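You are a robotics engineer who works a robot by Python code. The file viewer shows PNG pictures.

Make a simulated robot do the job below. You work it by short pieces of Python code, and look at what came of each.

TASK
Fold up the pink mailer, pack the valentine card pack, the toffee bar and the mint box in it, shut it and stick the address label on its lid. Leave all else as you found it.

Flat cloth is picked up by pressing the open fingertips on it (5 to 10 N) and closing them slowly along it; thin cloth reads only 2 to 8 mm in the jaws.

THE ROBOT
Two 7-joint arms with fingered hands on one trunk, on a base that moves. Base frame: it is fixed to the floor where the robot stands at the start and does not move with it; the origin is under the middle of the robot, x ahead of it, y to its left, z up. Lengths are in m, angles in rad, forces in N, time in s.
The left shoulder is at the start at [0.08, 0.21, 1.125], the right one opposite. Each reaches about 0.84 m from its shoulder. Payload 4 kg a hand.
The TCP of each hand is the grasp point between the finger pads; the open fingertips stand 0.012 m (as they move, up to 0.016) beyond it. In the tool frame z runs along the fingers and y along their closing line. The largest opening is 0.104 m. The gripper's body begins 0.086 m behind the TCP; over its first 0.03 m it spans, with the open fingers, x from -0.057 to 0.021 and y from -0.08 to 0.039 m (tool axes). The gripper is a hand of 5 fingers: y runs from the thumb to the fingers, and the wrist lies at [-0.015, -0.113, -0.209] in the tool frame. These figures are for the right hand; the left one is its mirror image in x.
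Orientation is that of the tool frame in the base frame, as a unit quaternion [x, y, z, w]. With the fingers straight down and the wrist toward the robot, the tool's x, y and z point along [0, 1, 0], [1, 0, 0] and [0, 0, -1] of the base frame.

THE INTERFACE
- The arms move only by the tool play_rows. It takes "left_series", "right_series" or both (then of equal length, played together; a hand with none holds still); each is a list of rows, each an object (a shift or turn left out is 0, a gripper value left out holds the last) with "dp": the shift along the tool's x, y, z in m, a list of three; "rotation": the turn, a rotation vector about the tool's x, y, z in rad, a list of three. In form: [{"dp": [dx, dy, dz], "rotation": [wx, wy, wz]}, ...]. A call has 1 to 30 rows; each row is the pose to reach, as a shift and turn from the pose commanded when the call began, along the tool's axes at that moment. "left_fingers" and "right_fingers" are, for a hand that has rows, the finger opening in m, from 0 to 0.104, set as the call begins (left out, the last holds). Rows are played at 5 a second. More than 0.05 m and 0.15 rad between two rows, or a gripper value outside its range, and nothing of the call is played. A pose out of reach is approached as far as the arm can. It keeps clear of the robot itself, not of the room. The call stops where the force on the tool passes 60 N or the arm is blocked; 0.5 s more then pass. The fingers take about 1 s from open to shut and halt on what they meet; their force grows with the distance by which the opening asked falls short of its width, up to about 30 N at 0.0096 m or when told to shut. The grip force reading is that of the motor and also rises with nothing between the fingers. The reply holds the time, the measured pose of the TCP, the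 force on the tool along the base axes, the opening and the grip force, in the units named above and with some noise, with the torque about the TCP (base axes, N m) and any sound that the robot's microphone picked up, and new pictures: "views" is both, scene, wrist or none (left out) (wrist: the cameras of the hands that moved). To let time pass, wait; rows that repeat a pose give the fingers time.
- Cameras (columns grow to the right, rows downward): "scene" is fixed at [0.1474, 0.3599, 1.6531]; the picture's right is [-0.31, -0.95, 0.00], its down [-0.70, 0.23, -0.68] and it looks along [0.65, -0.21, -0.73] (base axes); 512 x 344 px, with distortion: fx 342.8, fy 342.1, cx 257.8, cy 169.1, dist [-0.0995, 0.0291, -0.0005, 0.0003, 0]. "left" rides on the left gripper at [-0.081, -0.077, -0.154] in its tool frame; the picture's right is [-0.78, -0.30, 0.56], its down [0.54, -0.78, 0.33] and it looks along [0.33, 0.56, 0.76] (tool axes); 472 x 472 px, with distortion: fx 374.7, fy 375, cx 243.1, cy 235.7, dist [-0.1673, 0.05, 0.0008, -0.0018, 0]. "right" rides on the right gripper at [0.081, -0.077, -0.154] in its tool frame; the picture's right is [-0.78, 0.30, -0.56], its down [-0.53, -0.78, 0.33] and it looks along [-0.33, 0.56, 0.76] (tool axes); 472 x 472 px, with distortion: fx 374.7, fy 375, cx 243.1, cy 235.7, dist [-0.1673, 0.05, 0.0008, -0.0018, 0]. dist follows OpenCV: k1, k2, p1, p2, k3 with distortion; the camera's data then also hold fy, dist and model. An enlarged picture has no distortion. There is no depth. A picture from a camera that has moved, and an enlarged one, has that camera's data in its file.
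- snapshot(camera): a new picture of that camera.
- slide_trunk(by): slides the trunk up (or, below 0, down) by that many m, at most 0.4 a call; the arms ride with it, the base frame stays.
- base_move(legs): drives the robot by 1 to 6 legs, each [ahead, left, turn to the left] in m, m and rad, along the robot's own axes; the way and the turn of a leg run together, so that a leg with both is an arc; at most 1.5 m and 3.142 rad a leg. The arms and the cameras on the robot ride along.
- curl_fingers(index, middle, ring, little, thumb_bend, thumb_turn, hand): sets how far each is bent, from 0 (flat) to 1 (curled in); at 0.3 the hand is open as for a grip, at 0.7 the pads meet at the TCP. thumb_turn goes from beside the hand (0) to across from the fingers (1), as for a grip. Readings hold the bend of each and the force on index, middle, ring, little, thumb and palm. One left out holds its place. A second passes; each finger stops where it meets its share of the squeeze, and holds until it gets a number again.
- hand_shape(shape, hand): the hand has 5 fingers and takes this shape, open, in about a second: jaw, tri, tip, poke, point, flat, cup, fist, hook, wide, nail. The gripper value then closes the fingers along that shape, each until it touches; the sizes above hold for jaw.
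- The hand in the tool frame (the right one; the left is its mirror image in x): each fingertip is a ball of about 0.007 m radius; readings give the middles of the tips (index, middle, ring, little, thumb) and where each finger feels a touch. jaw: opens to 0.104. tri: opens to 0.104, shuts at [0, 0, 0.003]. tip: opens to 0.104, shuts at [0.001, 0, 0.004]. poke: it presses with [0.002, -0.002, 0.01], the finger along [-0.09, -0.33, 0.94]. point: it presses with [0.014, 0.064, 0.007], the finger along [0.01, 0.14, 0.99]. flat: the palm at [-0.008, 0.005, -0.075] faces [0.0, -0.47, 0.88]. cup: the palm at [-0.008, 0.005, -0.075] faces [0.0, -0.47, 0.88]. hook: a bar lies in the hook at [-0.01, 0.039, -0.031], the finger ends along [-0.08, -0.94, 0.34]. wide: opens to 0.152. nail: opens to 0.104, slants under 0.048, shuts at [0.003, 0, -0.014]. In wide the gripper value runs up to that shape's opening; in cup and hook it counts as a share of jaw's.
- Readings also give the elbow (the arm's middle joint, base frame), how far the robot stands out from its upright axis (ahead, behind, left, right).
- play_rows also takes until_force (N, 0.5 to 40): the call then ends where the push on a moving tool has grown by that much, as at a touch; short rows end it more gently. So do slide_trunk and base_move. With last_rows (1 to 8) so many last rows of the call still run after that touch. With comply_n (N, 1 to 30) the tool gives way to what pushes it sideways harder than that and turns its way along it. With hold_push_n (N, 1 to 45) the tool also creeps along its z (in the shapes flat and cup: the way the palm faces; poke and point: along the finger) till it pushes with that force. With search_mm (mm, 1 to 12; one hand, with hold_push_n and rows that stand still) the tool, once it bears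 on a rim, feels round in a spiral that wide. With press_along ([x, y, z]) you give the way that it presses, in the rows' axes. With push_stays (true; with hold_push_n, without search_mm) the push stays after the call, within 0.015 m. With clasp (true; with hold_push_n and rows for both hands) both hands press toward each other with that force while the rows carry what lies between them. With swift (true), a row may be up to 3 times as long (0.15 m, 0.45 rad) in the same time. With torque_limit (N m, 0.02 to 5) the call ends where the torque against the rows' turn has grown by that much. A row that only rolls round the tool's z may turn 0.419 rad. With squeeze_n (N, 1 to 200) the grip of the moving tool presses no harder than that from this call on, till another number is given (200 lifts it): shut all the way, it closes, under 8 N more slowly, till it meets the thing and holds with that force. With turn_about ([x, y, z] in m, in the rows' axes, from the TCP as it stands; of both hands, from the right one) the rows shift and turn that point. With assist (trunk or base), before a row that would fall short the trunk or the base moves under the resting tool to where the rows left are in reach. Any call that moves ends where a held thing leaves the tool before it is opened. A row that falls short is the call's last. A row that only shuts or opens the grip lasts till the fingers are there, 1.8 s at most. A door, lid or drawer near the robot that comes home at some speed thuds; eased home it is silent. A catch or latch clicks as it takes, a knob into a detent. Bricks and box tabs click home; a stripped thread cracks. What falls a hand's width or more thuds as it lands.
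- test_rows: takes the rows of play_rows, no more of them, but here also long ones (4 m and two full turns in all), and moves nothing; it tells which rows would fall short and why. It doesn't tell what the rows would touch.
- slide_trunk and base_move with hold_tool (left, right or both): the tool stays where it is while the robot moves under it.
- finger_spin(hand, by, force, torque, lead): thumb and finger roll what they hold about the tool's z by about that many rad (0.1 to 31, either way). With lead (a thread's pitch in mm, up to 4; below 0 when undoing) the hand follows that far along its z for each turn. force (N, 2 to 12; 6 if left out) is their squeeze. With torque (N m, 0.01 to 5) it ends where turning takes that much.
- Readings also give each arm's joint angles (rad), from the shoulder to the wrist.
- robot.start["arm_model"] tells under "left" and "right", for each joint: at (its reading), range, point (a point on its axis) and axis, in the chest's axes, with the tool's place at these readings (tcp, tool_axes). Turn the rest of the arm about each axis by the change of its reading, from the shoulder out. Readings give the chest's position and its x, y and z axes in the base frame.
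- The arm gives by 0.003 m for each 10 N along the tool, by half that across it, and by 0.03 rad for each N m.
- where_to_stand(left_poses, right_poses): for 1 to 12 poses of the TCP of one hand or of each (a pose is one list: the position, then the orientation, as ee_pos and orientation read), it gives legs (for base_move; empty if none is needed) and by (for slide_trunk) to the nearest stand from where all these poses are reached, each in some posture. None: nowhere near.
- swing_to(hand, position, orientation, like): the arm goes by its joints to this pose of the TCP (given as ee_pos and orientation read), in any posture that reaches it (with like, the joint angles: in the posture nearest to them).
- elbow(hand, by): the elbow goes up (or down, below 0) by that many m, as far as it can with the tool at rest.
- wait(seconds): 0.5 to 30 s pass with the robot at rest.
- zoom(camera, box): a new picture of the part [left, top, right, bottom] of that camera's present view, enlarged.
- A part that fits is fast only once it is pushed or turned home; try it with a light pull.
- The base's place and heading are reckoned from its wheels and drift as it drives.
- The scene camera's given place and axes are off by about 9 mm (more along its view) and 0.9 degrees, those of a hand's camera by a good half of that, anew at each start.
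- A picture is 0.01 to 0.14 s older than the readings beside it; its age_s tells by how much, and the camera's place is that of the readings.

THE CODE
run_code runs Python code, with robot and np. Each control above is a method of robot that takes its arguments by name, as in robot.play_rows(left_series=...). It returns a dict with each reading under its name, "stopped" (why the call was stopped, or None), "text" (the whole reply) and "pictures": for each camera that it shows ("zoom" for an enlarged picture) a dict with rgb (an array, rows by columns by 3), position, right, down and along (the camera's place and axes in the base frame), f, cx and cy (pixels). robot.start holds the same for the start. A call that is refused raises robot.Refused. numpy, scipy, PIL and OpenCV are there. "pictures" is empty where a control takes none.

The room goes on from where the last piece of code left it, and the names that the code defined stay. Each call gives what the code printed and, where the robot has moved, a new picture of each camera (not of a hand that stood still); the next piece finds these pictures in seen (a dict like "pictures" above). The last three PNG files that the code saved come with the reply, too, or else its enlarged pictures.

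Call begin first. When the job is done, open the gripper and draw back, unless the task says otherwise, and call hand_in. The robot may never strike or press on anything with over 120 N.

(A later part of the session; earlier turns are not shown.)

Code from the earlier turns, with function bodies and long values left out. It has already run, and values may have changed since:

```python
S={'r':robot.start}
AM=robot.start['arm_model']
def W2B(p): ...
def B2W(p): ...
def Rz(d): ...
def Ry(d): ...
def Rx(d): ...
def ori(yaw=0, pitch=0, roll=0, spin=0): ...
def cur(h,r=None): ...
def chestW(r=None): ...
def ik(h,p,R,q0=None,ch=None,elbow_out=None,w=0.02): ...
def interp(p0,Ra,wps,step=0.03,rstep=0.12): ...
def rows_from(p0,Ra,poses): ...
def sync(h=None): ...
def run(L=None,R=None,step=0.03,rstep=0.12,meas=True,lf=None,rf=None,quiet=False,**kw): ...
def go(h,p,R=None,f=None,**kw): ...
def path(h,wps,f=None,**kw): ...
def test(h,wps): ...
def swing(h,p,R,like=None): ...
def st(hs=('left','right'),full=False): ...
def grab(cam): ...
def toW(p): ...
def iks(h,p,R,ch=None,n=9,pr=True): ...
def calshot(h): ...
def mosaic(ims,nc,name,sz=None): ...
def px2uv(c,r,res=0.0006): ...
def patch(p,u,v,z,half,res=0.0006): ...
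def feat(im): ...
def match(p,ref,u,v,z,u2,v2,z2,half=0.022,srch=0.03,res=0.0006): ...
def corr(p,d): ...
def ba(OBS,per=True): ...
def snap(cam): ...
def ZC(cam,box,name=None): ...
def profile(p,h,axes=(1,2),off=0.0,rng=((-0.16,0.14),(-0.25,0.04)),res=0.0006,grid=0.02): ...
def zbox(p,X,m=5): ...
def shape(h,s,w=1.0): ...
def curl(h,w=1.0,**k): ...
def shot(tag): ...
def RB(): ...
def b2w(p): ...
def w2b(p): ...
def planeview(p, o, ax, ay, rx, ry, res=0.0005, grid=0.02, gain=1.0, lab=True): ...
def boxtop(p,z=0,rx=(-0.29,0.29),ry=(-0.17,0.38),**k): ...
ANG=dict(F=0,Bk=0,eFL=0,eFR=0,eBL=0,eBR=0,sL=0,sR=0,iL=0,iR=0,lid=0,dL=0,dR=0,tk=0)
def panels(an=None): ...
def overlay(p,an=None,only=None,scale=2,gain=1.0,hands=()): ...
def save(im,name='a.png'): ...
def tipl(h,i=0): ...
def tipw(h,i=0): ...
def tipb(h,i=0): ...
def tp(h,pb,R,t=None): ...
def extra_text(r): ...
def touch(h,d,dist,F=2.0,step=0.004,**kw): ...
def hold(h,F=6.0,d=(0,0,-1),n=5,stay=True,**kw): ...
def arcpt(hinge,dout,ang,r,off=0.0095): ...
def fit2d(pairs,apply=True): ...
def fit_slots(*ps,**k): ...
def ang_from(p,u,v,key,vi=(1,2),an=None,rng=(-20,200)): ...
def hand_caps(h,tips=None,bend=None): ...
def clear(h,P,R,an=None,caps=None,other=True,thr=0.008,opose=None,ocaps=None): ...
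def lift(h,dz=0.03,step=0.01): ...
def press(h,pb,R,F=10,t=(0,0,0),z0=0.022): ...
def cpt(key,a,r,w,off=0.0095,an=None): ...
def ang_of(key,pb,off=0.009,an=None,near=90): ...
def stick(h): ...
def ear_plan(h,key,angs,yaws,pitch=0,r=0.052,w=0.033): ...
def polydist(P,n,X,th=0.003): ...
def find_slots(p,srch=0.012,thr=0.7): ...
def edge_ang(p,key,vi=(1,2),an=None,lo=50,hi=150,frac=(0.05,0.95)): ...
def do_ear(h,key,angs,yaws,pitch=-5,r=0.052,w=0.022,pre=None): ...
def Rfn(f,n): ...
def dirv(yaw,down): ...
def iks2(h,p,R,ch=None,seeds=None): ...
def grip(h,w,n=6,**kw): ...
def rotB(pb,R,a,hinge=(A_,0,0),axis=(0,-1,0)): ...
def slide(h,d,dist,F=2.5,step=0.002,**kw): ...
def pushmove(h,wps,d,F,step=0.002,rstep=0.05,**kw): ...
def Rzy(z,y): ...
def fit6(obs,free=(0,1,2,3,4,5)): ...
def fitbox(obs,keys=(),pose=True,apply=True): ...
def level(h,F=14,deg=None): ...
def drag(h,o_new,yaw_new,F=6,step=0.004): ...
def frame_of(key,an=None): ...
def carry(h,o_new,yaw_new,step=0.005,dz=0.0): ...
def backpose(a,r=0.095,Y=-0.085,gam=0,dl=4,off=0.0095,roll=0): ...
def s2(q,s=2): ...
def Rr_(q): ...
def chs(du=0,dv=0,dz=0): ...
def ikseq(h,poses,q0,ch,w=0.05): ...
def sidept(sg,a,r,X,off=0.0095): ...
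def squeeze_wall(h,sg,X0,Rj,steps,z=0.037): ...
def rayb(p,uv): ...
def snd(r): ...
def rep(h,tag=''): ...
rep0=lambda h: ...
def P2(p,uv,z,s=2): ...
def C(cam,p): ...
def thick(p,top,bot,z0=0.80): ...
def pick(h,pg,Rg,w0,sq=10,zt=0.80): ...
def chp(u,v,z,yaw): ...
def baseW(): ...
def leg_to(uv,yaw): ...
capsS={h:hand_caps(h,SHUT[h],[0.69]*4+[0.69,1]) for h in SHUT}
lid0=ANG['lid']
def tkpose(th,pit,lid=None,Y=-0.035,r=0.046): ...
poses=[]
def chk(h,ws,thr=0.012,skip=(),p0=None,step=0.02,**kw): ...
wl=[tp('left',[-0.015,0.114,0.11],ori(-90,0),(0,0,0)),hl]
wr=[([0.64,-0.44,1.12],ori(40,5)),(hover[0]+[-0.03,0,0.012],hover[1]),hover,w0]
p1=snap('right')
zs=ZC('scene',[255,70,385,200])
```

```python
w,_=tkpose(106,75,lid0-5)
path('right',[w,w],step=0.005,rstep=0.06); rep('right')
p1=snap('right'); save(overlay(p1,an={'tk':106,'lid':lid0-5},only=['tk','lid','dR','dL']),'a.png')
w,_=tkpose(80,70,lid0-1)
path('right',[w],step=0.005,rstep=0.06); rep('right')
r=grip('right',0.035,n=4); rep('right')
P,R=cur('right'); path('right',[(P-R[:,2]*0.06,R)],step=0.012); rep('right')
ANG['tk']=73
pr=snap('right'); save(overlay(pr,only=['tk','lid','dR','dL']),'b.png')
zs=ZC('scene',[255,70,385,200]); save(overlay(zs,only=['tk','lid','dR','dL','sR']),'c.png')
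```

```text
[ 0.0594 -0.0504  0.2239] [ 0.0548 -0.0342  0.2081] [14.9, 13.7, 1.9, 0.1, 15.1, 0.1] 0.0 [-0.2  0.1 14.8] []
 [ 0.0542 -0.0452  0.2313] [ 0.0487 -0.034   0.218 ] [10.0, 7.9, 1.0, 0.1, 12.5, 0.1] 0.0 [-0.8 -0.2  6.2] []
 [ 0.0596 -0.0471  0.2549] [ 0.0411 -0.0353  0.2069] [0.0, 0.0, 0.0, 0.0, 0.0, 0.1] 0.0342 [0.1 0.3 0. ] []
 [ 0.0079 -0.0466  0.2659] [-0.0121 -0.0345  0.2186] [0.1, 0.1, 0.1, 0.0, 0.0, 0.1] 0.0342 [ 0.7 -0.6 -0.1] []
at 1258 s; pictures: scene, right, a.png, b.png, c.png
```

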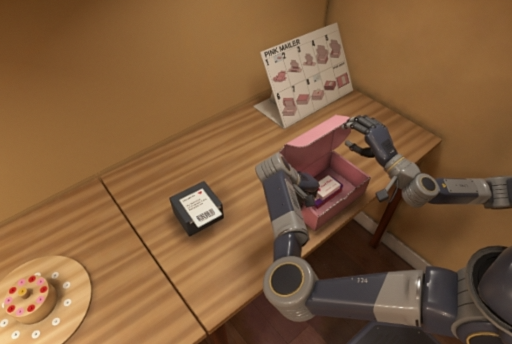

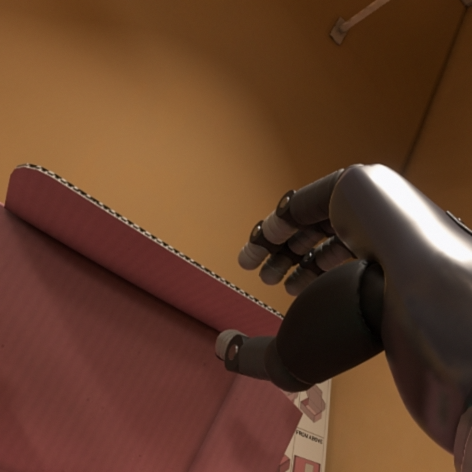

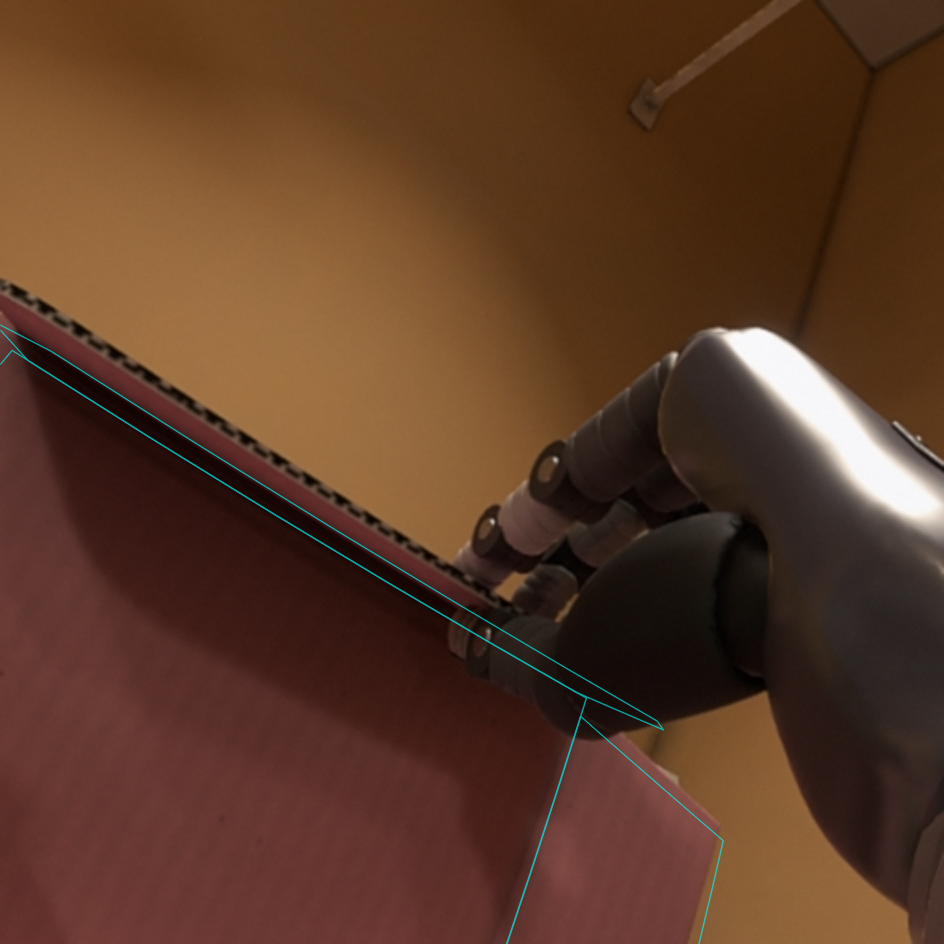

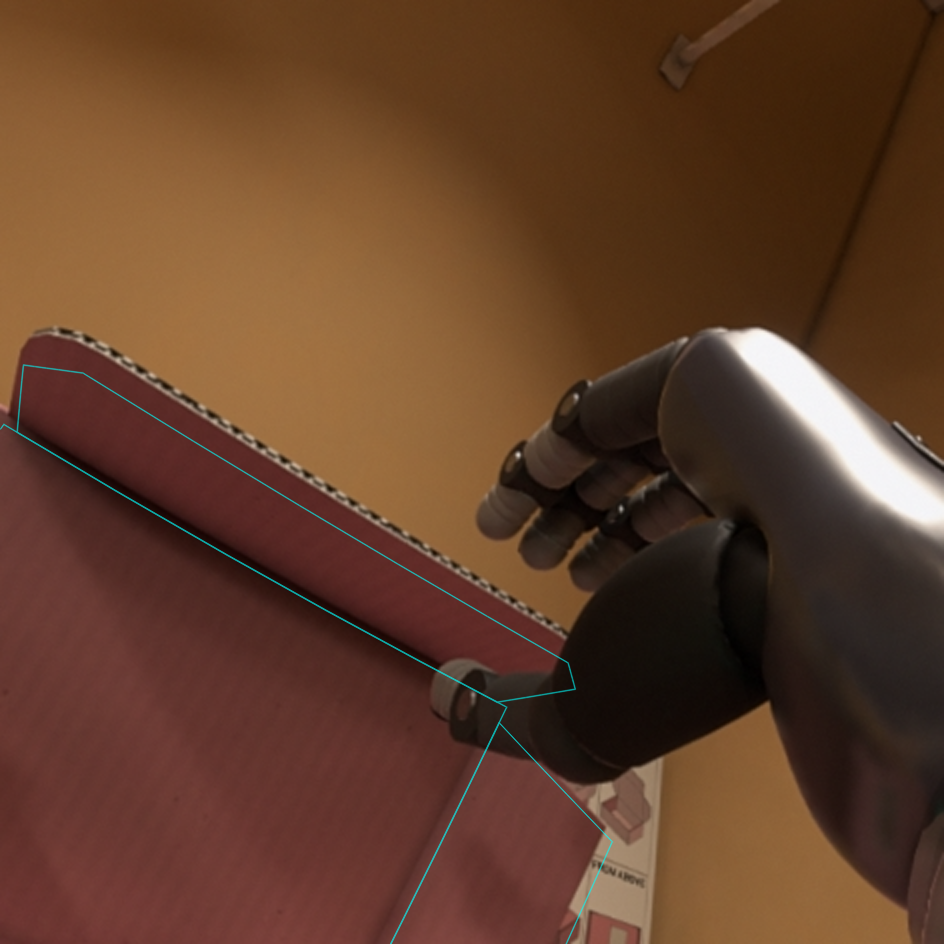

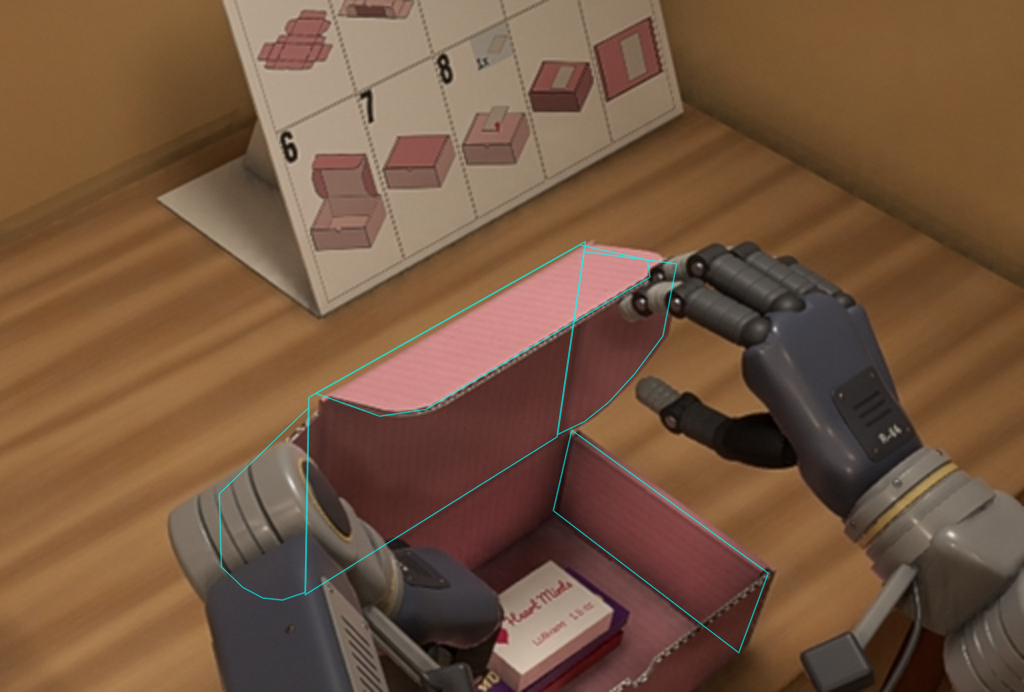

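```python
ANG['tk']=64
r=grip('right',0.07,n=4,squeeze_n=200)
tm=np.array(S['r']['right_fingertips'][1]); print(tm)
def tkp(th,pit,lid,r=0.052,off=0.0095): return tp('right',cpt('tk',th,r,0.102+0.035,off=off,an={'lid':lid}),ori(0,pit),tm)
spec=[(52,50,lid0),(64,52,lid0),(80,56,lid0-1),(92,60,lid0-2),(102,62,lid0-2)]
ws=[tkp(*s) for s in spec]
for w,s in zip(ws,spec): print(s,clear('right',*w,an={'tk':max(s[0],64),'lid':s[2]},thr=0.008))
chk('right',ws[:1])
```

```text
[-0.0109  0.0421  0.004 ]
(52, 50, -0.40021107066985595) []
(64, 52, -0.40021107066985595) [('tk', 'index2', 6), ('tk', 'index3', 1), ('tk', 'little3', 3), ('tk', 'middle2', 5), ('tk', 'middle3', 1), ('tk', 'ring2', 7), ('tk', 'ring3', 1)]
(80, 56, -1.4002110706698558) [('tk', 'index3', 1), ('tk', 'little3', 6), ('tk', 'middle3', 1), ('tk', 'ring3', 2)]
(92, 60, -2.400211070669856) [('tk', 'index3', 1), ('tk', 'middle3', 1), ('tk', 'ring3', 2)]
(102, 62, -2.400211070669856) [('tk', 'index3', 1), ('tk', 'middle3', 1), ('tk', 'ring3', 3)]
   ('tk', 'index3') (11, [0.017, -0.028, 0.236])
   ('tk', 'middle3') (10, [0.017, -0.028, 0.236])
   ('tk', 'ring3') (10, [0.017, -0.028, 0.236])
at 1259 s; pictures: scene, right
```

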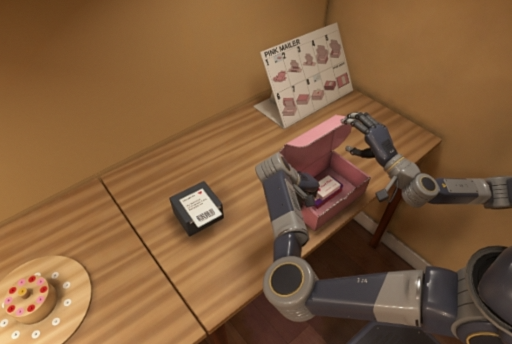

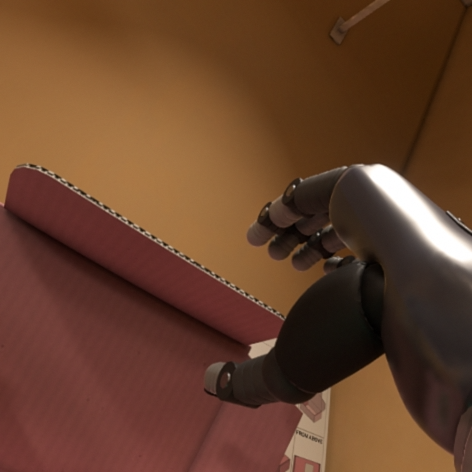

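```python
P,R=cur('right')
path('right',[(P+[0,0,0.015],R),ws[0]],step=0.012)
path('right',ws[1:]+ws[-1:],step=0.005,rstep=0.06); rep('right'); print(cpt('tk',102,0.052,0.137,an={'lid':lid0-2}))
p1=snap('right'); save(overlay(p1,an={'tk':102,'lid':lid0-2},only=['tk','lid','dR','dL']),'a.png')
zs=ZC('scene',[255,70,385,200]); save(overlay(zs,an={'tk':102,'lid':lid0-2},only=['tk','lid','dR','dL','sR']),'b.png')
```

```text
[ 0.0407 -0.0367  0.2259] [ 0.0003 -0.0241  0.1511] [1.5, 1.7, 0.0, 0.0, 0.0, 0.1] 0.072 [-0.  -1.5  3.9] []
[ 0.0436 -0.035   0.224 ]
at 1263 s; pictures: scene, right, a.png, b.png
```

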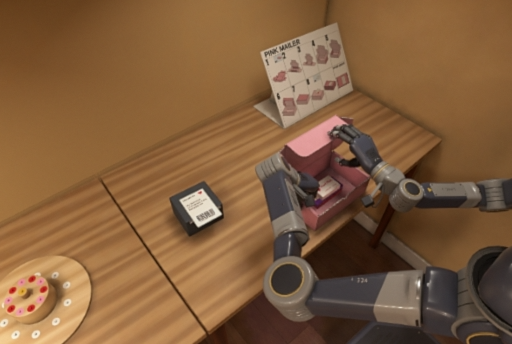

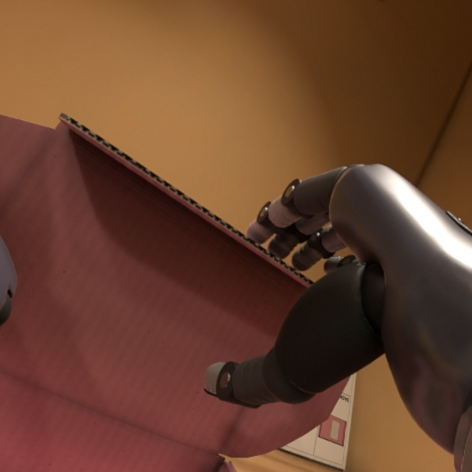

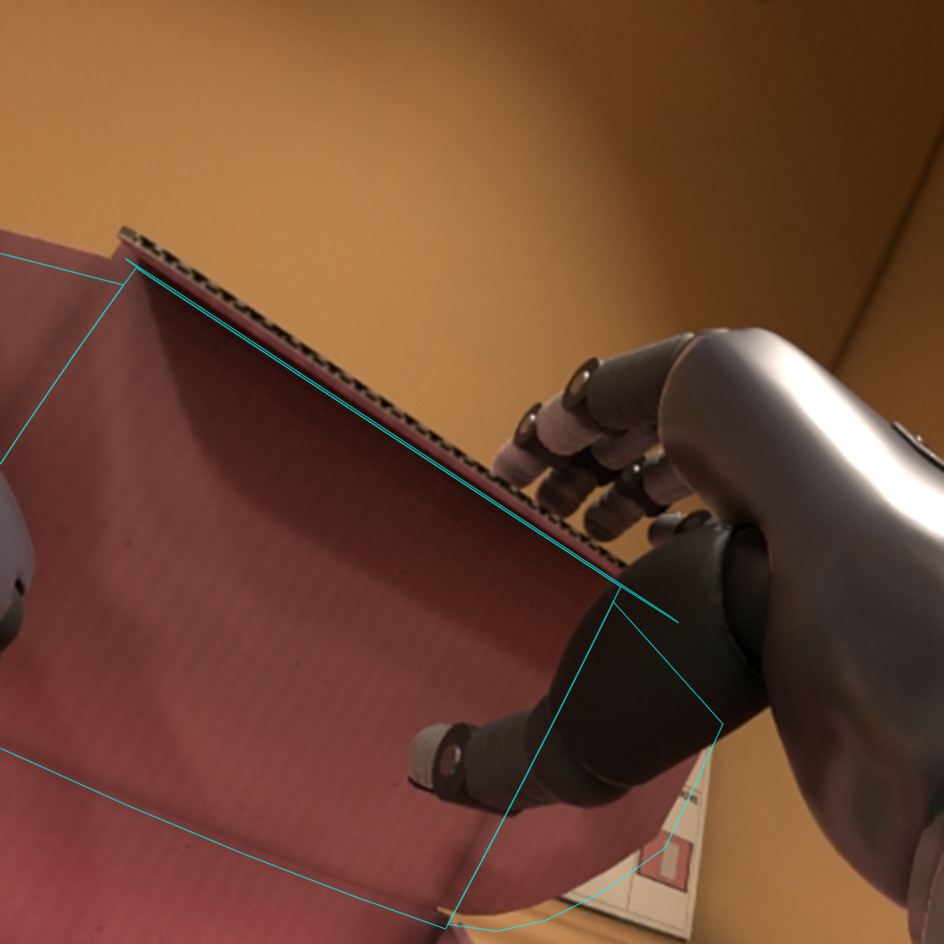

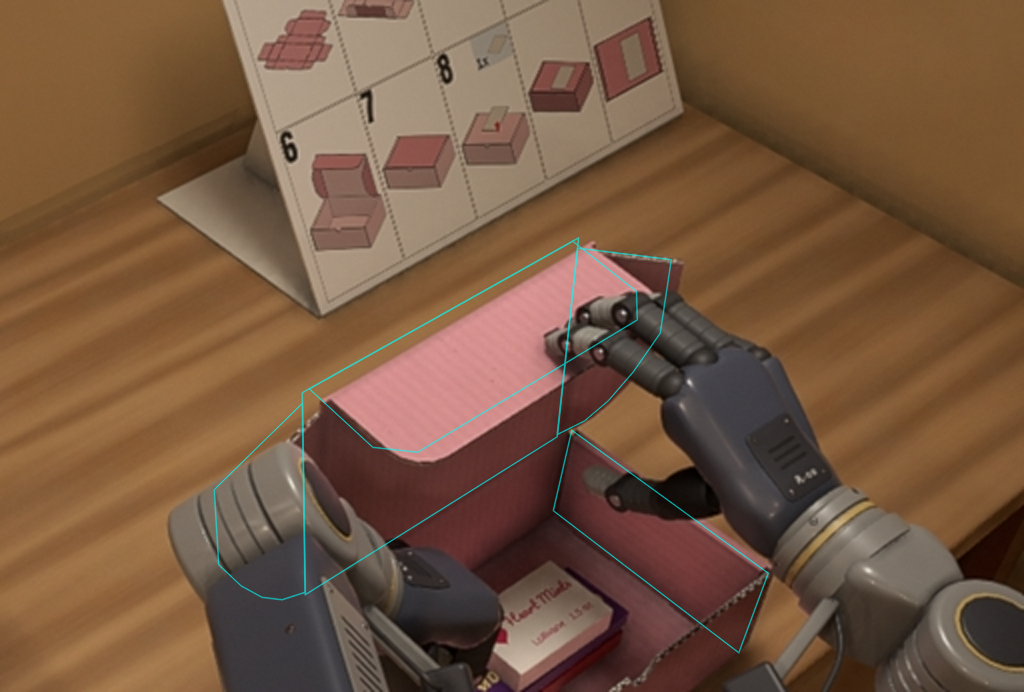

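```python
w=tkp(108,63,lid0-3); path('right',[w,w],step=0.004); rep('right')
p1=snap('right'); save(overlay(p1,an={'tk':105,'lid':lid0},only=['tk','lid','dR','dL']),'a.png')
path('right',[tkp(90,60,lid0-1),tkp(70,55,lid0),tkp(55,52,lid0,off=0.012)],step=0.008,rstep=0.08)
ANG['tk']=72
P,R=cur('right'); path('right',[(P+[-0.07,0,0.01],R)],step=0.015,f=0.045)
def dpose(h,th,head,a=0.088,r=0.043,dn=0,lid=None,off=0.0):
    k='dR' if h=='right' else 'dL'; an={'lid':lid0 if lid is None else lid}
    p=cpt(k,th,r,a-0.002,off=off,an=an); sg=1 if h=='right' else -1
    z=dirv(sg*head,dn); y=np.array([np.cos(np.radians(sg*(head-90))),np.sin(np.radians(sg*(head-90))),0])
    return tp(h,p,Rzy(z,y),(0,0,0.003)),{**an,k:th}
print(dirv(90,10))
spec=[(23,65),(40,50),(60,35),(80,20),(100,8),(120,0)]
dps=[]
for th,hd in spec:
    w,an=dpose('right',th,hd); dps.append(w)
    print(th,w2b(w[0]),[c for c in clear('right',*w,an=an,caps=capsS['right'],thr=0.012) if not (c[0]=='dR' and c[1][-1]=='3')])
ikseq('right',dps[::-1],S['r']['right_joint angles'],chestW()); print(S['r']['right_joint angles'])
```

```text
[ 0.0459 -0.0362  0.2188] [ 0.0076 -0.0248  0.1441] [1.6, 1.9, 0.0, 0.0, 0.0, 0.1] 0.0712 [-1.8 -0.1  3. ] []
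[ 0.      0.9848 -0.1736]
23 [ 0.0689 -0.1493  0.1608] [('dR', 'index2', 5), ('dR', 'middle2', 6), ('dR', 'ring2', 7), ('dR', 'thumb2', 10)]
40 [ 0.0574 -0.1422  0.1615] [('dR', 'index2', 6), ('dR', 'middle2', 7), ('dR', 'ring2', 8), ('dR', 'thumb2', 9)]
60 [ 0.0473 -0.1302  0.1622] [('dR', 'index2', 7), ('dR', 'middle2', 8), ('dR', 'ring2', 9), ('dR', 'thumb2', 8)]
80 [ 0.0419 -0.1155  0.1626] [('dR', 'index2', 8), ('dR', 'middle2', 9), ('dR', 'ring2', 10), ('dR', 'thumb2', 6)]
100 [ 0.0417 -0.1     0.1626] [('dR', 'index2', 10), ('dR', 'middle2', 10), ('dR', 'ring2', 11), ('dR', 'thumb2', 3)]
120 [ 0.0468 -0.0855  0.1622] [('dR', 'index2', 12), ('dR', 'middle2', 11), ('dR', 'thumb2', -1)]
   [-0.75  0.38  0.21  1.3  -1.57 -1.18  2.98] elbow [ 0.25 -0.43  0.91] err 0.004 0.045
   [-0.82  0.27  0.38  1.44 -1.57 -0.95  2.98] elbow [ 0.22 -0.45  0.9 ] err 0.001 0.017
   [-0.74  0.14  0.42  1.56 -1.46 -0.61  2.94] elbow [ 0.2  -0.47  0.89] err 0.000 0.000
   [-0.43  0.09  0.33  1.61 -0.83 -0.17  2.36] elbow [ 0.19 -0.49  0.89] err 0.000 0.000
   [ 1.13  0.45 -1.4   1.52 -0.51 -0.04  2.52] elbow [ 0.22 -0.62  0.92] err 0.000 0.000
   [ 1.06  0.72 -1.45  1.31 -0.42  0.28  2.7 ] elbow [ 0.26 -0.68  0.97] err 0.000 0.000
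[0.541, 0.576, -1.468, 2.028, -0.747, -1.243, 1.105]
at 1269 s; pictures: scene, right, a.png
```

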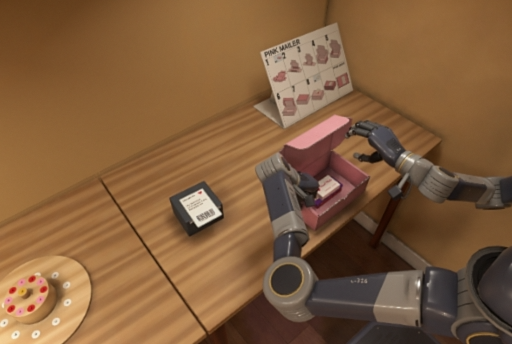

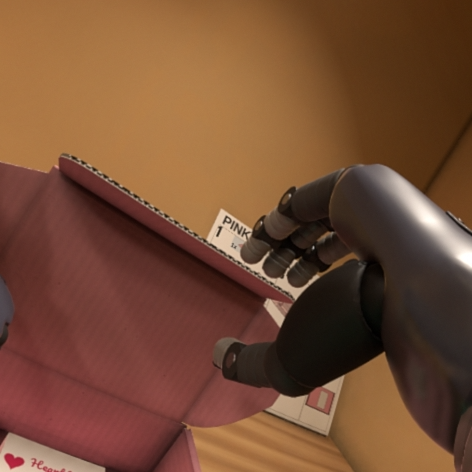

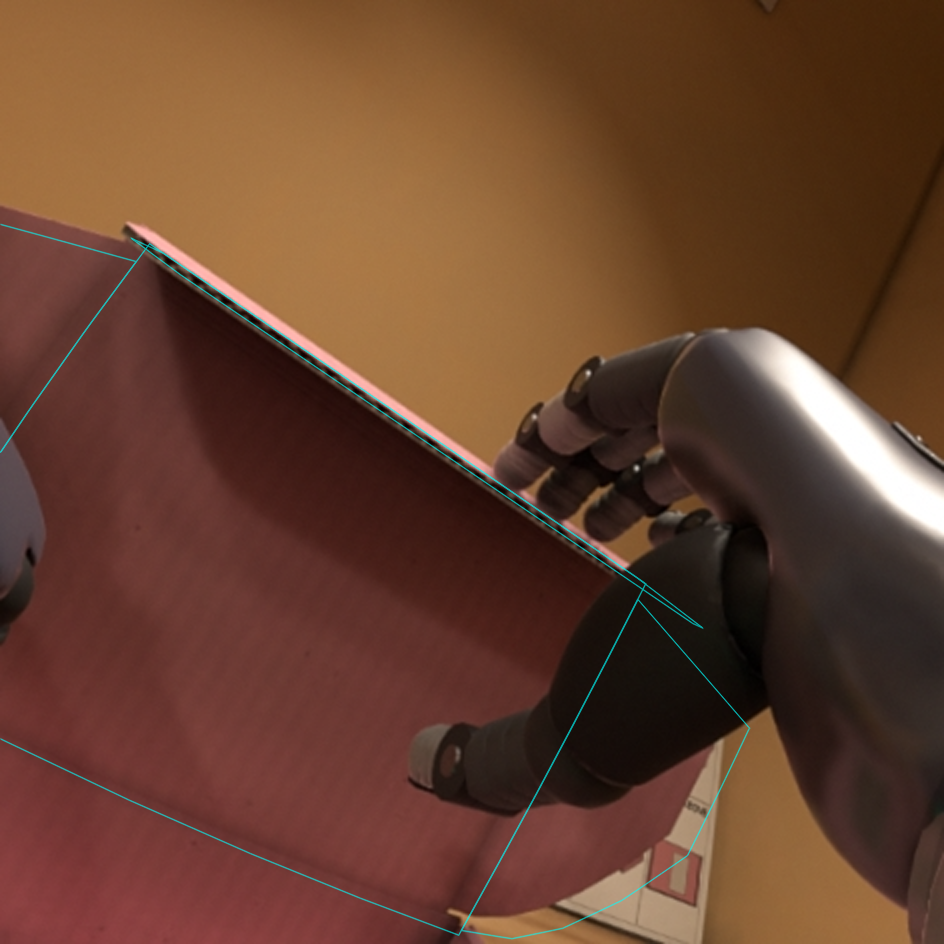

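```python
print(np.array(AM['right']['range']).round(2).tolist())
def hs_ori(h,head,dn=0,spin=0):
    sg=1 if h=='right' else -1
    z=dirv(sg*head,dn); y=np.array([np.cos(np.radians(sg*(head-90))),np.sin(np.radians(sg*(head-90))),0])
    return Rzy(z,y)@Rz(sg*spin)
print(hs_ori('right',60,0,30).round(2))
for dn,spin in ((0,0),(15,0),(15,25),(15,-25)):
    print('dn',dn,'spin',spin)
    for th,hd in ((23,65),(120,5)):
        p=cpt('dR',th,0.043,0.086,off=0); P,R=tp('right',p,hs_ori('right',hd,dn,spin),(0,0,0.003)); print(' ',th,R[:,1].round(2)); iks2('right',P,R)
```

```text
[[-1.87, 1.87], [-1.15, 2.16], [-2.57, 2.57], [0.03, 2.57], [-2.86, 2.86], [-2.01, 2.01], [-3.0, 3.0]]
[[ 0.43  0.75  0.5 ]
 [-0.25 -0.43  0.87]
 [ 0.87 -0.5   0.  ]]
dn 0 spin 0
  23 [ 0.91 -0.41  0.  ]
   [ 0.34  0.34 -0.11  1.31  1.52 -0.73  0.11] elbow [ 0.26 -0.53  0.91] margin 1.26
   [ 0.9   0.48 -0.97  1.31  1.92 -0.48  0.05] elbow [ 0.25 -0.61  0.92] margin 0.94
   [ 1.06  0.95 -1.74  1.31  0.64  0.31  1.9 ] elbow [ 0.29 -0.72  1.02] margin 0.81
   [ 1.05  0.97 -1.77  1.31  0.73  0.32  1.85] elbow [ 0.29 -0.72  1.03] margin 0.79
  120 [ 0.1 -1.   0. ]
   [-0.26  0.35 -0.43  1.33  1.74  1.23 -0.08] elbow [ 0.27 -0.48  0.91] margin 0.78
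   [-0.25  0.35 -0.45  1.33  1.74  1.23 -0.08] elbow [ 0.27 -0.48  0.91] margin 0.78
   [-0.21  0.35 -0.51  1.33  1.76  1.25 -0.08] elbow [ 0.27 -0.49  0.91] margin 0.76
   [-0.15  0.37 -0.59  1.33  1.79  1.27 -0.07] elbow [ 0.28 -0.49  0.91] margin 0.74
dn 15 spin 0
  23 [ 0.91 -0.41  0.  ]
   [ 0.36  0.39 -0.14  1.44  1.07 -0.82  0.41] elbow [ 0.27 -0.53  0.91] margin 1.13
   [ 0.43  0.39 -0.24  1.44  1.09 -0.8   0.43] elbow [ 0.27 -0.54  0.91] margin 1.13
   [ 0.73  0.45 -0.68  1.44  1.18 -0.67  0.52] elbow [ 0.26 -0.58  0.92] margin 1.13
   [ 0.76  0.46 -0.72  1.44  1.19 -0.66  0.53] elbow [ 0.26 -0.59  0.92] margin 1.11
  120 [ 0.1 -1.  -0. ]
   [-0.48  0.38 -0.12  1.45  1.94  1.25 -0.51] elbow [ 0.27 -0.46  0.91] margin 0.76
   [-0.28  0.4  -0.4   1.45  2.01  1.32 -0.48] elbow [ 0.28 -0.48  0.91] margin 0.69
   [-0.25  0.4  -0.44  1.45  2.03  1.33 -0.48] elbow [ 0.28 -0.48  0.91] margin 0.68
   [-0.24  0.4  -0.45  1.45  2.03  1.34 -0.47] elbow [ 0.28 -0.48  0.91] margin 0.67
dn 15 spin 25
  23 [ 0.78 -0.47 -0.41]
   [ 0.7   0.55 -0.68  1.5   0.86 -0.93  1.23] elbow [ 0.29 -0.6   0.93] margin 1.07
   [ 0.66  0.53 -0.63  1.5   0.85 -0.94  1.21] elbow [ 0.29 -0.59  0.93] margin 1.06
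   [ 0.64  0.53 -0.6   1.5   0.84 -0.95  1.2 ] elbow [ 0.29 -0.59  0.93] margin 1.05
   [ 0.33  0.47 -0.15  1.5   0.74 -1.07  1.07] elbow [ 0.29 -0.54  0.92] margin 0.94
  120 [-0.02 -0.91 -0.41]
   [-0.56  0.47  0.02  1.5   2.18  1.37 -0.39] elbow [ 0.28 -0.43  0.92] margin 0.64
   [-0.37  0.48 -0.25  1.5   2.27  1.44 -0.33] elbow [ 0.3  -0.46  0.92] margin 0.57
   [-0.31  0.48 -0.33  1.5   2.3   1.46 -0.31] elbow [ 0.3  -0.46  0.92] margin 0.55
   [-0.3   0.49 -0.35  1.5   2.31  1.47 -0.31] elbow [ 0.3  -0.47  0.92] margin 0.54
dn 15 spin -25
  23 [ 0.87 -0.28  0.41]
   [ 0.34  0.4  -0.08  1.27  1.57 -0.83 -0.41] elbow [ 0.28 -0.53  0.91] margin 1.17
   [ 0.34  0.4  -0.07  1.27  1.57 -0.84 -0.41] elbow [ 0.28 -0.53  0.91] margin 1.17
   [ 0.25  0.4   0.05  1.27  1.52 -0.87 -0.41] elbow [ 0.28 -0.52  0.91] margin 1.14
   [ 0.82  0.5  -0.83  1.27  1.93 -0.61 -0.47] elbow [ 0.26 -0.6   0.92] margin 0.93
  120 [ 0.2  -0.89  0.41]
   [-0.34  0.29 -0.26  1.42  1.67  1.08 -0.63] elbow [ 0.25 -0.48  0.9 ] margin 0.93
   [-0.16  0.31 -0.5   1.42  1.73  1.13 -0.62] elbow [ 0.26 -0.49  0.9 ] margin 0.87
   [-0.15  0.31 -0.52  1.42  1.73  1.14 -0.62] elbow [ 0.26 -0.49  0.9 ] margin 0.87
   [-0.14  0.31 -0.52  1.42  1.74  1.14 -0.62] elbow [ 0.26 -0.5   0.9 ] margin 0.87
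at 1269 s; pictures: none, as the robot has not moved
```

```python
def dpose(h,th,head,a=0.095,r=0.045,lid=None,off=0.0,t=(0,0,0.003),dn=0):
    k='dR' if h=='right' else 'dL'; an={'lid':ANG['lid'] if lid is None else lid}
    p=cpt(k,th,r,a-0.002,off=off,an=an)
    return tp(h,p,hs_ori(h,head,dn),t),{**an,k:th}
g0,_=dpose('right',ANG['dR'],65)
pre=(g0[0]-g0[1][:,2]*0.05,g0[1])
wr=[tp('right',[-0.05,-0.13,0.22],ori(30,35),(0,0,0)),tp('right',[-0.02,-0.21,0.19],hs_ori('right',65,35,35),(0,0,0)),pre]
chk('right',wr+[g0],thr=0.015)
spec=[(40,50),(55,38),(70,25),(85,14)]
dps=[dpose('right',*s)[0] for s in spec]
seq=interp(*cur('right'),wr+[g0]+dps,0.06,0.35)
q=ikseq('right',seq,S['r']['right_joint angles'],chestW())
print(test('right',wr+[g0]+dps))
```

```text
path clear
   [ 1.03  0.87 -1.65  2.16 -0.15 -0.91  1.  ] elbow [ 0.28 -0.7   1.  ] err 0.000 0.000
   [ 1.25  1.46 -1.79  2.06  0.36 -0.34  1.08] elbow [ 0.26 -0.79  1.17] err 0.000 0.000
   [ 1.26  1.41 -1.75  2.05  0.47 -0.46  1.21] elbow [ 0.26 -0.79  1.15] err 0.000 0.000
   [ 1.27  1.38 -1.71  2.03  0.59 -0.58  1.35] elbow [ 0.25 -0.78  1.14] err 0.000 0.000
   [ 1.26  1.35 -1.66  2.    0.71 -0.69  1.49] elbow [ 0.25 -0.78  1.13] err 0.000 0.000
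   [ 1.25  1.32 -1.6   1.96  0.84 -0.8   1.63] elbow [ 0.26 -0.78  1.12] err 0.000 0.000
   [ 1.24  1.31 -1.55  1.9   0.98 -0.9   1.78] elbow [ 0.26 -0.78  1.12] err 0.000 0.000
   [ 1.23  1.29 -1.5   1.83  1.11 -0.99  1.91] elbow [ 0.26 -0.77  1.11] err 0.000 0.000
   [ 1.32  1.11 -1.58  1.78  1.03 -0.64  1.72] elbow [ 0.23 -0.76  1.06] err 0.000 0.000
   [ 1.34  0.94 -1.62  1.62  1.4  -0.3   1.12] elbow [ 0.22 -0.74  1.02] err 0.000 0.000
   [ 1.11  0.52 -1.1   1.35  1.98 -0.56  0.05] elbow [ 0.23 -0.63  0.93] err 0.000 0.000
   [ 0.96  0.53 -1.09  1.33  1.99 -0.43  0.05] elbow [ 0.25 -0.62  0.93] err 0.000 0.000
   [ 0.84  0.24 -0.87  1.54  1.21 -0.23  0.56] elbow [ 0.21 -0.55  0.9 ] err 0.000 0.000
   [ 0.07  0.09 -0.15  1.62 -0.32 -0.15  1.9 ] elbow [ 0.19 -0.5   0.89] err 0.000 0.000
   [-0.06  0.1  -0.24  1.62 -1.3  -0.52  2.85] elbow [ 0.19 -0.5   0.89] err 0.000 0.000
   [-0.19  0.18 -0.3   1.53 -1.41 -0.89  2.97] elbow [ 0.22 -0.49  0.9 ] err 0.000 0.000
every row is in reach
right fingertips at the last pose, as now bent (base frame): [[0.828, -0.166, 0.979], [0.828, -0.166, 0.962], [0.827, -0.169, 0.946], [0.817, -0.178, 0.93], [0.794, -0.118, 0.973]]
at 1269 s; pictures: scene
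```

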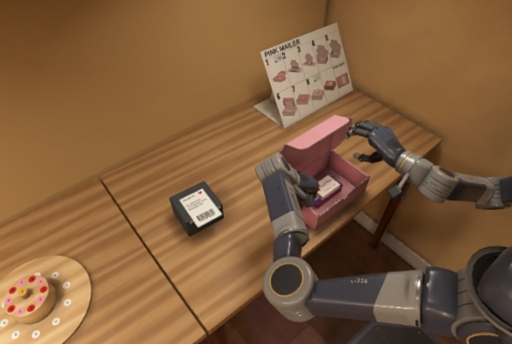

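```python
DN=20
g0,_=dpose('right',ANG['dR'],65,dn=DN)
pre=(g0[0]-g0[1][:,2]*0.05,g0[1])
wr=[tp('right',[-0.035,-0.12,0.21],hs_ori('right',30,35,25),(0,0,0)),tp('right',[-0.005,-0.19,0.19],hs_ori('right',55,22,0),(0,0,0)),pre]
chk('right',wr+[g0],thr=0.015)
spec=[(40,50),(55,38),(70,25),(85,14)]
dps=[]
for s in spec:
    w,an=dpose('right',*s,dn=DN); dps.append(w); print(s,[c for c in clear('right',*w,an=an,caps=capsS['right'],thr=0.015) if not (c[0]=='dR')])
last=dpose('right',120,12,dn=DN,off=0.0095,r=0.048,t=(0,0.032,0.004))
print([c for c in clear('right',*last[0],an=last[1],thr=0.015)])
seq=interp(*cur('right'),wr+[g0]+dps+[last[0]],0.06,0.35)
q=ikseq('right',seq,S['r']['right_joint angles'],chestW())
print(test('right',wr+[g0]+dps+[last[0]]))
```

```text
path clear
(40, 50) []
(55, 38) []
(70, 25) []
(85, 14) []
[('dR', 'index2', 11), ('dR', 'index3', -2), ('dR', 'middle2', 15), ('dR', 'middle3', 1), ('dR', 'ring3', 7)]
   [ 0.44  0.52 -1.33  2.01 -0.74 -1.37  1.32] elbow [ 0.31 -0.58  0.93] err 0.000 0.000
   [ 0.36  0.5  -1.17  2.02 -0.67 -1.51  1.53] elbow [ 0.31 -0.56  0.93] err 0.000 0.000
   [ 0.29  0.51 -1.01  2.02 -0.56 -1.63  1.73] elbow [ 0.31 -0.55  0.93] err 0.000 0.000
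   [ 0.25  0.52 -0.85  2.03 -0.41 -1.73  1.93] elbow [ 0.31 -0.54  0.93] err 0.000 0.000
   [ 0.23  0.53 -0.68  2.03 -0.23 -1.8   2.12] elbow [ 0.32 -0.54  0.93] err 0.000 0.000
   [ 0.45  0.32 -0.65  2.09 -0.11 -1.4   1.79] elbow [ 0.25 -0.54  0.9 ] err 0.000 0.000
   [ 0.64  0.2  -0.58  2.03  0.23 -1.07  1.32] elbow [ 0.21 -0.53  0.9 ] err 0.000 0.000
   [ 0.79  0.22 -0.52  1.87  0.74 -0.93  0.76] elbow [ 0.21 -0.54  0.9 ] err 0.000 0.000
   [ 0.73  0.46 -0.49  1.54  1.07 -0.92  0.55] elbow [ 0.27 -0.58  0.92] err 0.000 0.000
   [ 0.62  0.46 -0.52  1.49  1.   -0.79  0.6 ] elbow [ 0.27 -0.57  0.92] err 0.000 0.000
   [ 0.47  0.28 -0.45  1.69  0.43 -0.67  1.06] elbow [ 0.24 -0.53  0.9 ] err 0.000 0.000
   [ 0.28  0.21 -0.41  1.77 -0.16 -0.68  1.59] elbow [ 0.22 -0.52  0.9 ] err 0.000 0.000
   [ 0.1   0.22 -0.45  1.76 -0.68 -0.89  2.1 ] elbow [ 0.23 -0.51  0.9 ] err 0.000 0.000
   [-0.04  0.31 -0.49  1.67 -0.91 -1.16  2.37] elbow [ 0.26 -0.5   0.9 ] err 0.000 0.000
   [-0.19  0.39 -0.53  1.58 -0.98 -1.35  2.49] elbow [ 0.28 -0.49  0.91] err 0.000 0.000
every row is in reach
right fingertips at the last pose, as now bent (base frame): [[0.803, -0.121, 0.979], [0.798, -0.124, 0.963], [0.792, -0.13, 0.949], [0.778, -0.141, 0.938], [0.769, -0.073, 0.973]]
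at 1269 s; pictures: scene
```

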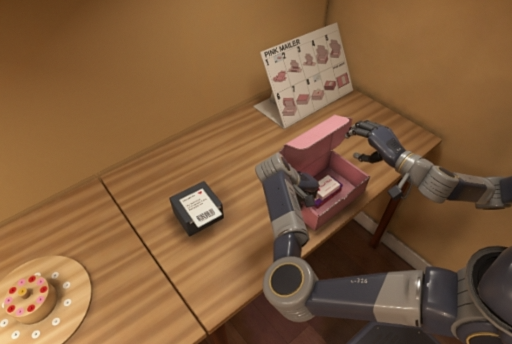

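```python
path('right',wr,step=0.02,rstep=0.1); st('right',True)
pr=snap('right'); save(overlay(pr,only=['tk','lid','dR','dL','sR','Bk']),'a.png')
```

```text
right p [ 0.7212 -0.4942  0.9871] z [ 0.39  0.86 -0.35] y [ 0.91 -0.41  0.  ] F [-0.1 -0.2 -0.8] w 0.0441 ff [0.0, 0.0, 0.1, 0.1, 0.0, 0.1]
   j [0.771, 0.476, -0.55, 1.543, 1.086, -0.909, 0.559] elbow [ 0.2648 -0.5855  0.92  ] bend [0.53, 0.53, 0.52, 0.53, 0.54, 1.0]
at 1275 s; pictures: scene, right, a.png
```

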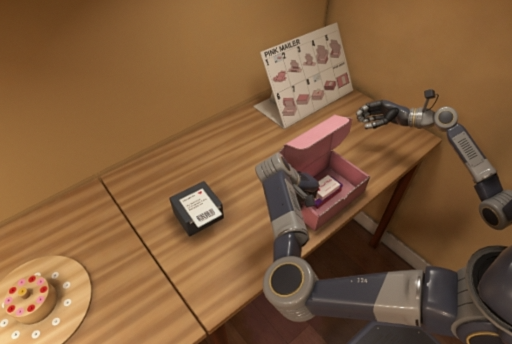

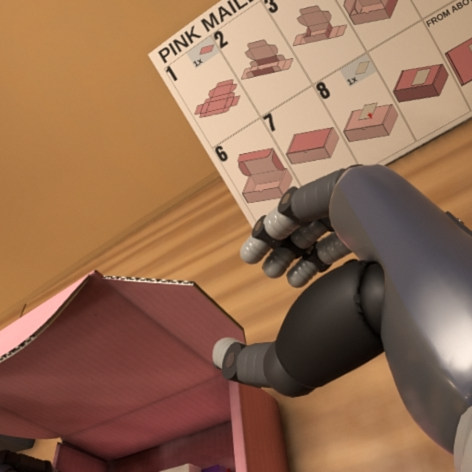

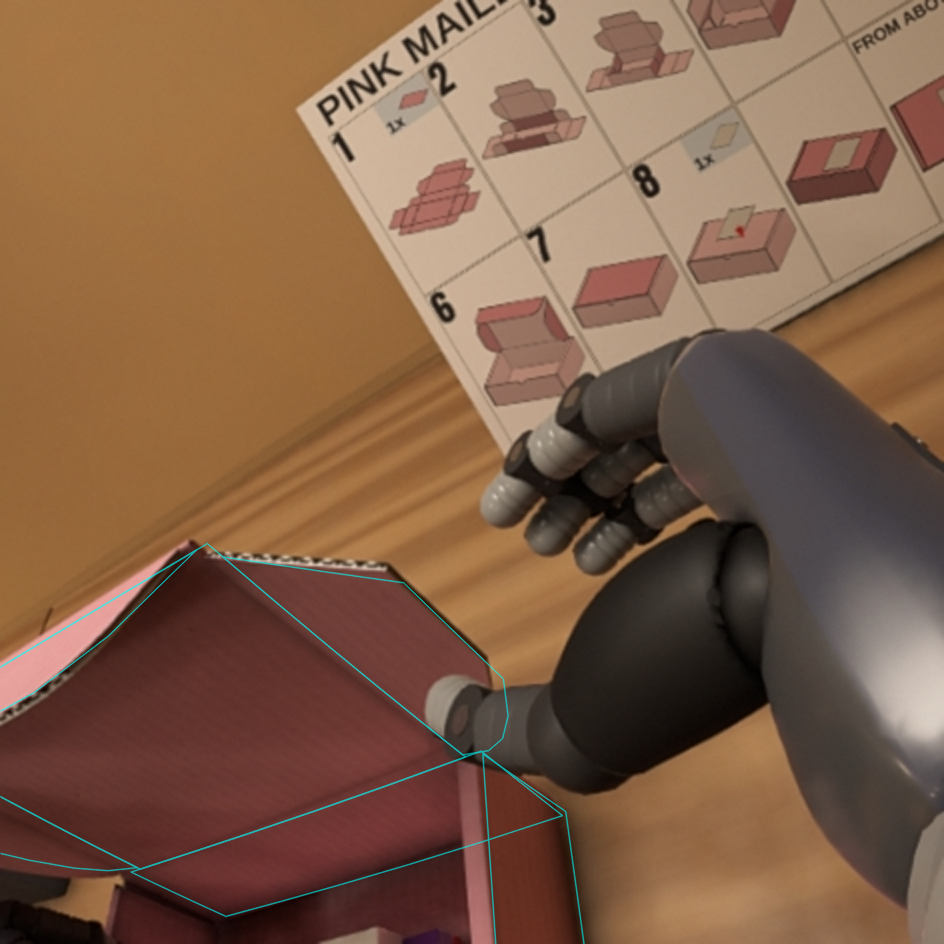

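```python
path('right',[g0],step=0.01); rep('right')
r=grip('right',0.0,n=8,squeeze_n=7); rep('right')
path('right',dps,step=0.005,rstep=0.06); rep('right'); rep('left'); st('right',True)
pr=snap('right'); save(overlay(pr,an={'dR':85},only=['tk','lid','dR','dL','sR','Bk']),'a.png')
zs=ZC('scene',[255,70,385,200]); save(overlay(zs,an={'dR':85},only=['tk','lid','dR','dL','sR']),'b.png')
```

```text
[ 0.0933 -0.1629  0.1586] [ 0.0407 -0.1346  0.1695] [0.0, 0.0, 0.0, 0.0, 0.1, 0.0] 0.0441 [-0.3 -0.5  0. ] []
 [ 0.0738 -0.1538  0.1598] [ 0.0625 -0.1445  0.1692] [1.9, 2.1, 1.6, 0.0, 5.6, 0.0] 0.002 [ 0.1  0.7 -0.2] []
 [ 0.0416 -0.1201  0.1618] [ 0.0417 -0.1055  0.1717] [1.8, 2.5, 2.8, 0.0, 5.7, 0.0] 0.0001 [-0.5 -2.2  1.3] []
 [-0.0029  0.1084  0.051 ] [-0.0148  0.1272  0.0532] [3.3, 5.6, 0.9, 0.2, 10.6, 0.0] 0.0028 [-1.1  0.9  0. ] []
right p [ 0.7109 -0.4127  0.9747] z [ 0.91  0.23 -0.34] y [ 0.25 -0.97  0.  ] F [-0.5 -2.2  1.3] w 0.0001 ff [1.8, 2.5, 2.8, 0.0, 5.7, 0.0]
   j [-0.042, 0.311, -0.485, 1.681, -0.908, -1.171, 2.354] elbow [ 0.2583 -0.4994  0.9015] bend [0.7, 0.7, 0.7, 0.71, 0.7, 1.0]
at 1284 s; pictures: scene, right, a.png, b.png
```

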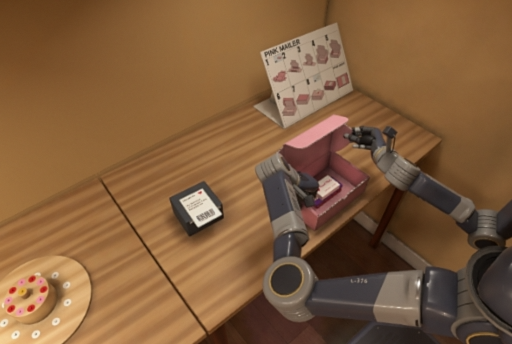

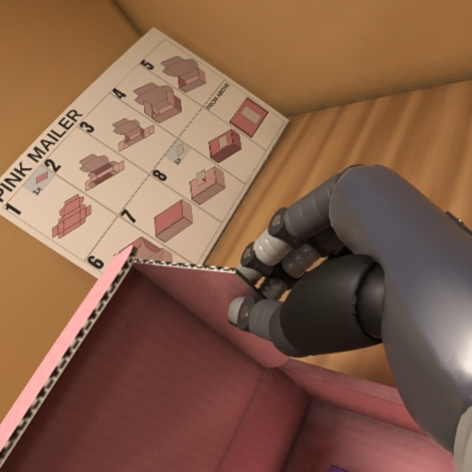

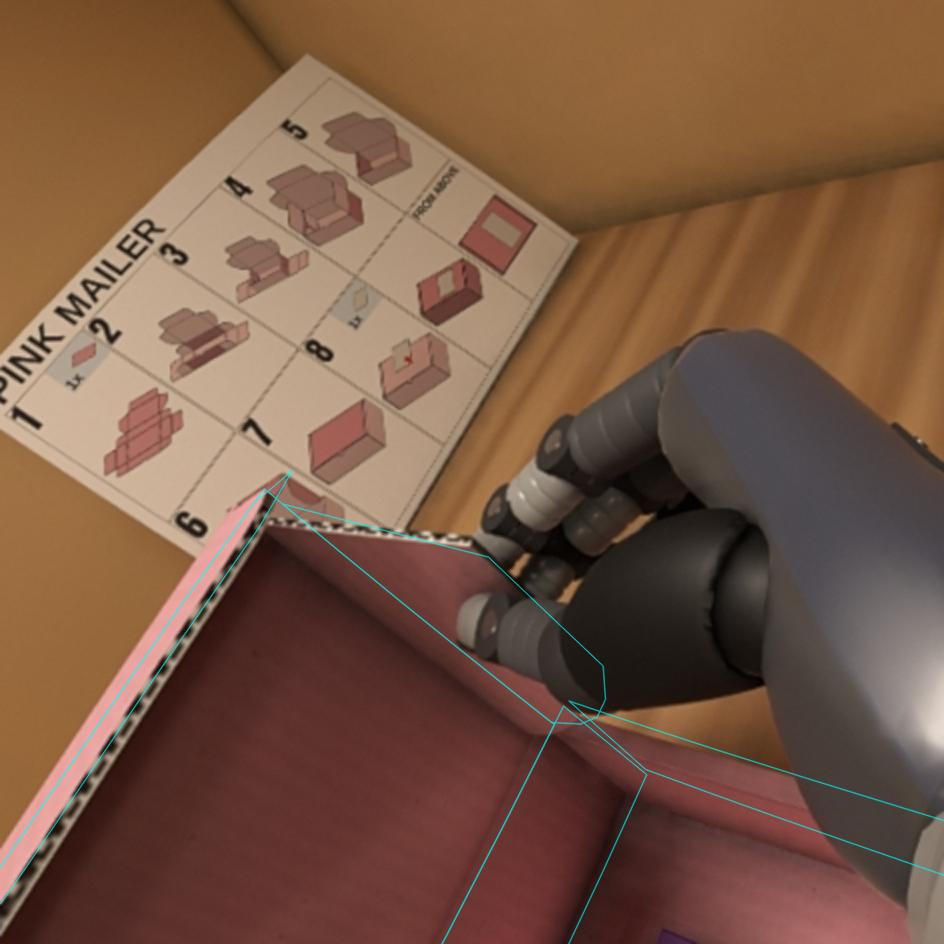

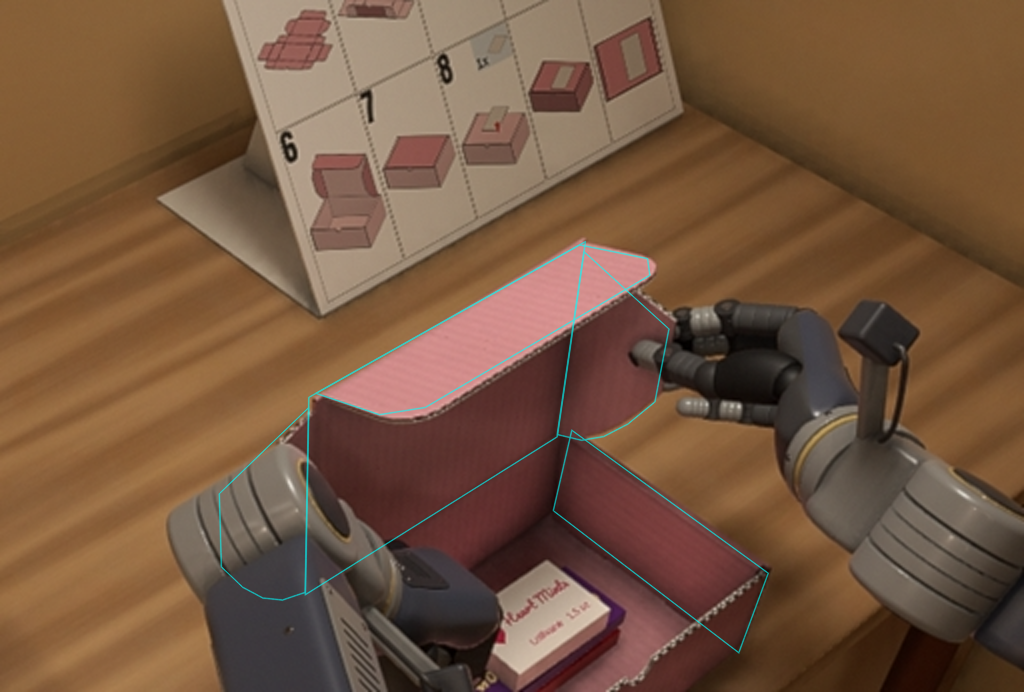

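```python
P,R=cur('left'); go('left',P-[0,0,0.002],R,step=0.002); rep('left')
w,_=dpose('right',72,14,dn=DN,r=0.047,off=0.0095,t=(0,0.032,0.004))
path('right',[w]*3,f=0.05,step=0.01,squeeze_n=200); rep('right')
tm=np.array(S['r']['right_fingertips'][0]); tm[0]=0; print(tm)
def dpush(h,th,head,r=0.047,lid=None): return dpose(h,th,head,dn=DN,r=r,off=0.0095,t=tm,lid=lid)[0]
ws=[dpush('right',th,hd) for th,hd in ((85,13),(100,10),(112,7),(120,5))]
path('right',ws+ws[-1:],step=0.004,rstep=0.06); rep('right'); rep('left')
pr=snap('right'); save(overlay(pr,an={'dR':118},only=['tk','lid','dR','dL','sR','Bk']),'a.png')
pl=snap('left'); save(overlay(pl,an={'dR':118},only=['tk','lid','dR','dL','sR','Bk','F']),'b.png')
```

```text
[-0.0042  0.1082  0.052 ] [-0.0144  0.1272  0.0528] [2.9, 5.3, 0.9, 0.0, 11.0, 0.0] 0.0027 [0.5 2.2 1.2] []
 [ 0.0426 -0.1322  0.1573] [ 0.028  -0.0668  0.1678] [0.1, 0.6, 0.2, 0.0, 0.0, 0.0] 0.0506 [ 0.5 -1.   0.8] []
[0.     0.0316 0.0043]
 [ 0.0381 -0.0929  0.1617] [ 0.0353 -0.0273  0.1711] [1.7, 0.0, 0.0, 0.1, 0.0, 0.0] 0.0504 [ 0.4 -2.4  0.3] []
 [-0.0043  0.1079  0.052 ] [-0.0169  0.1274  0.0525] [3.1, 5.2, 0.6, 0.1, 11.1, 0.0] 0.0027 [0.1 1.5 1.6] []
at 1289 s; pictures: scene, right, a.png, b.png
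```

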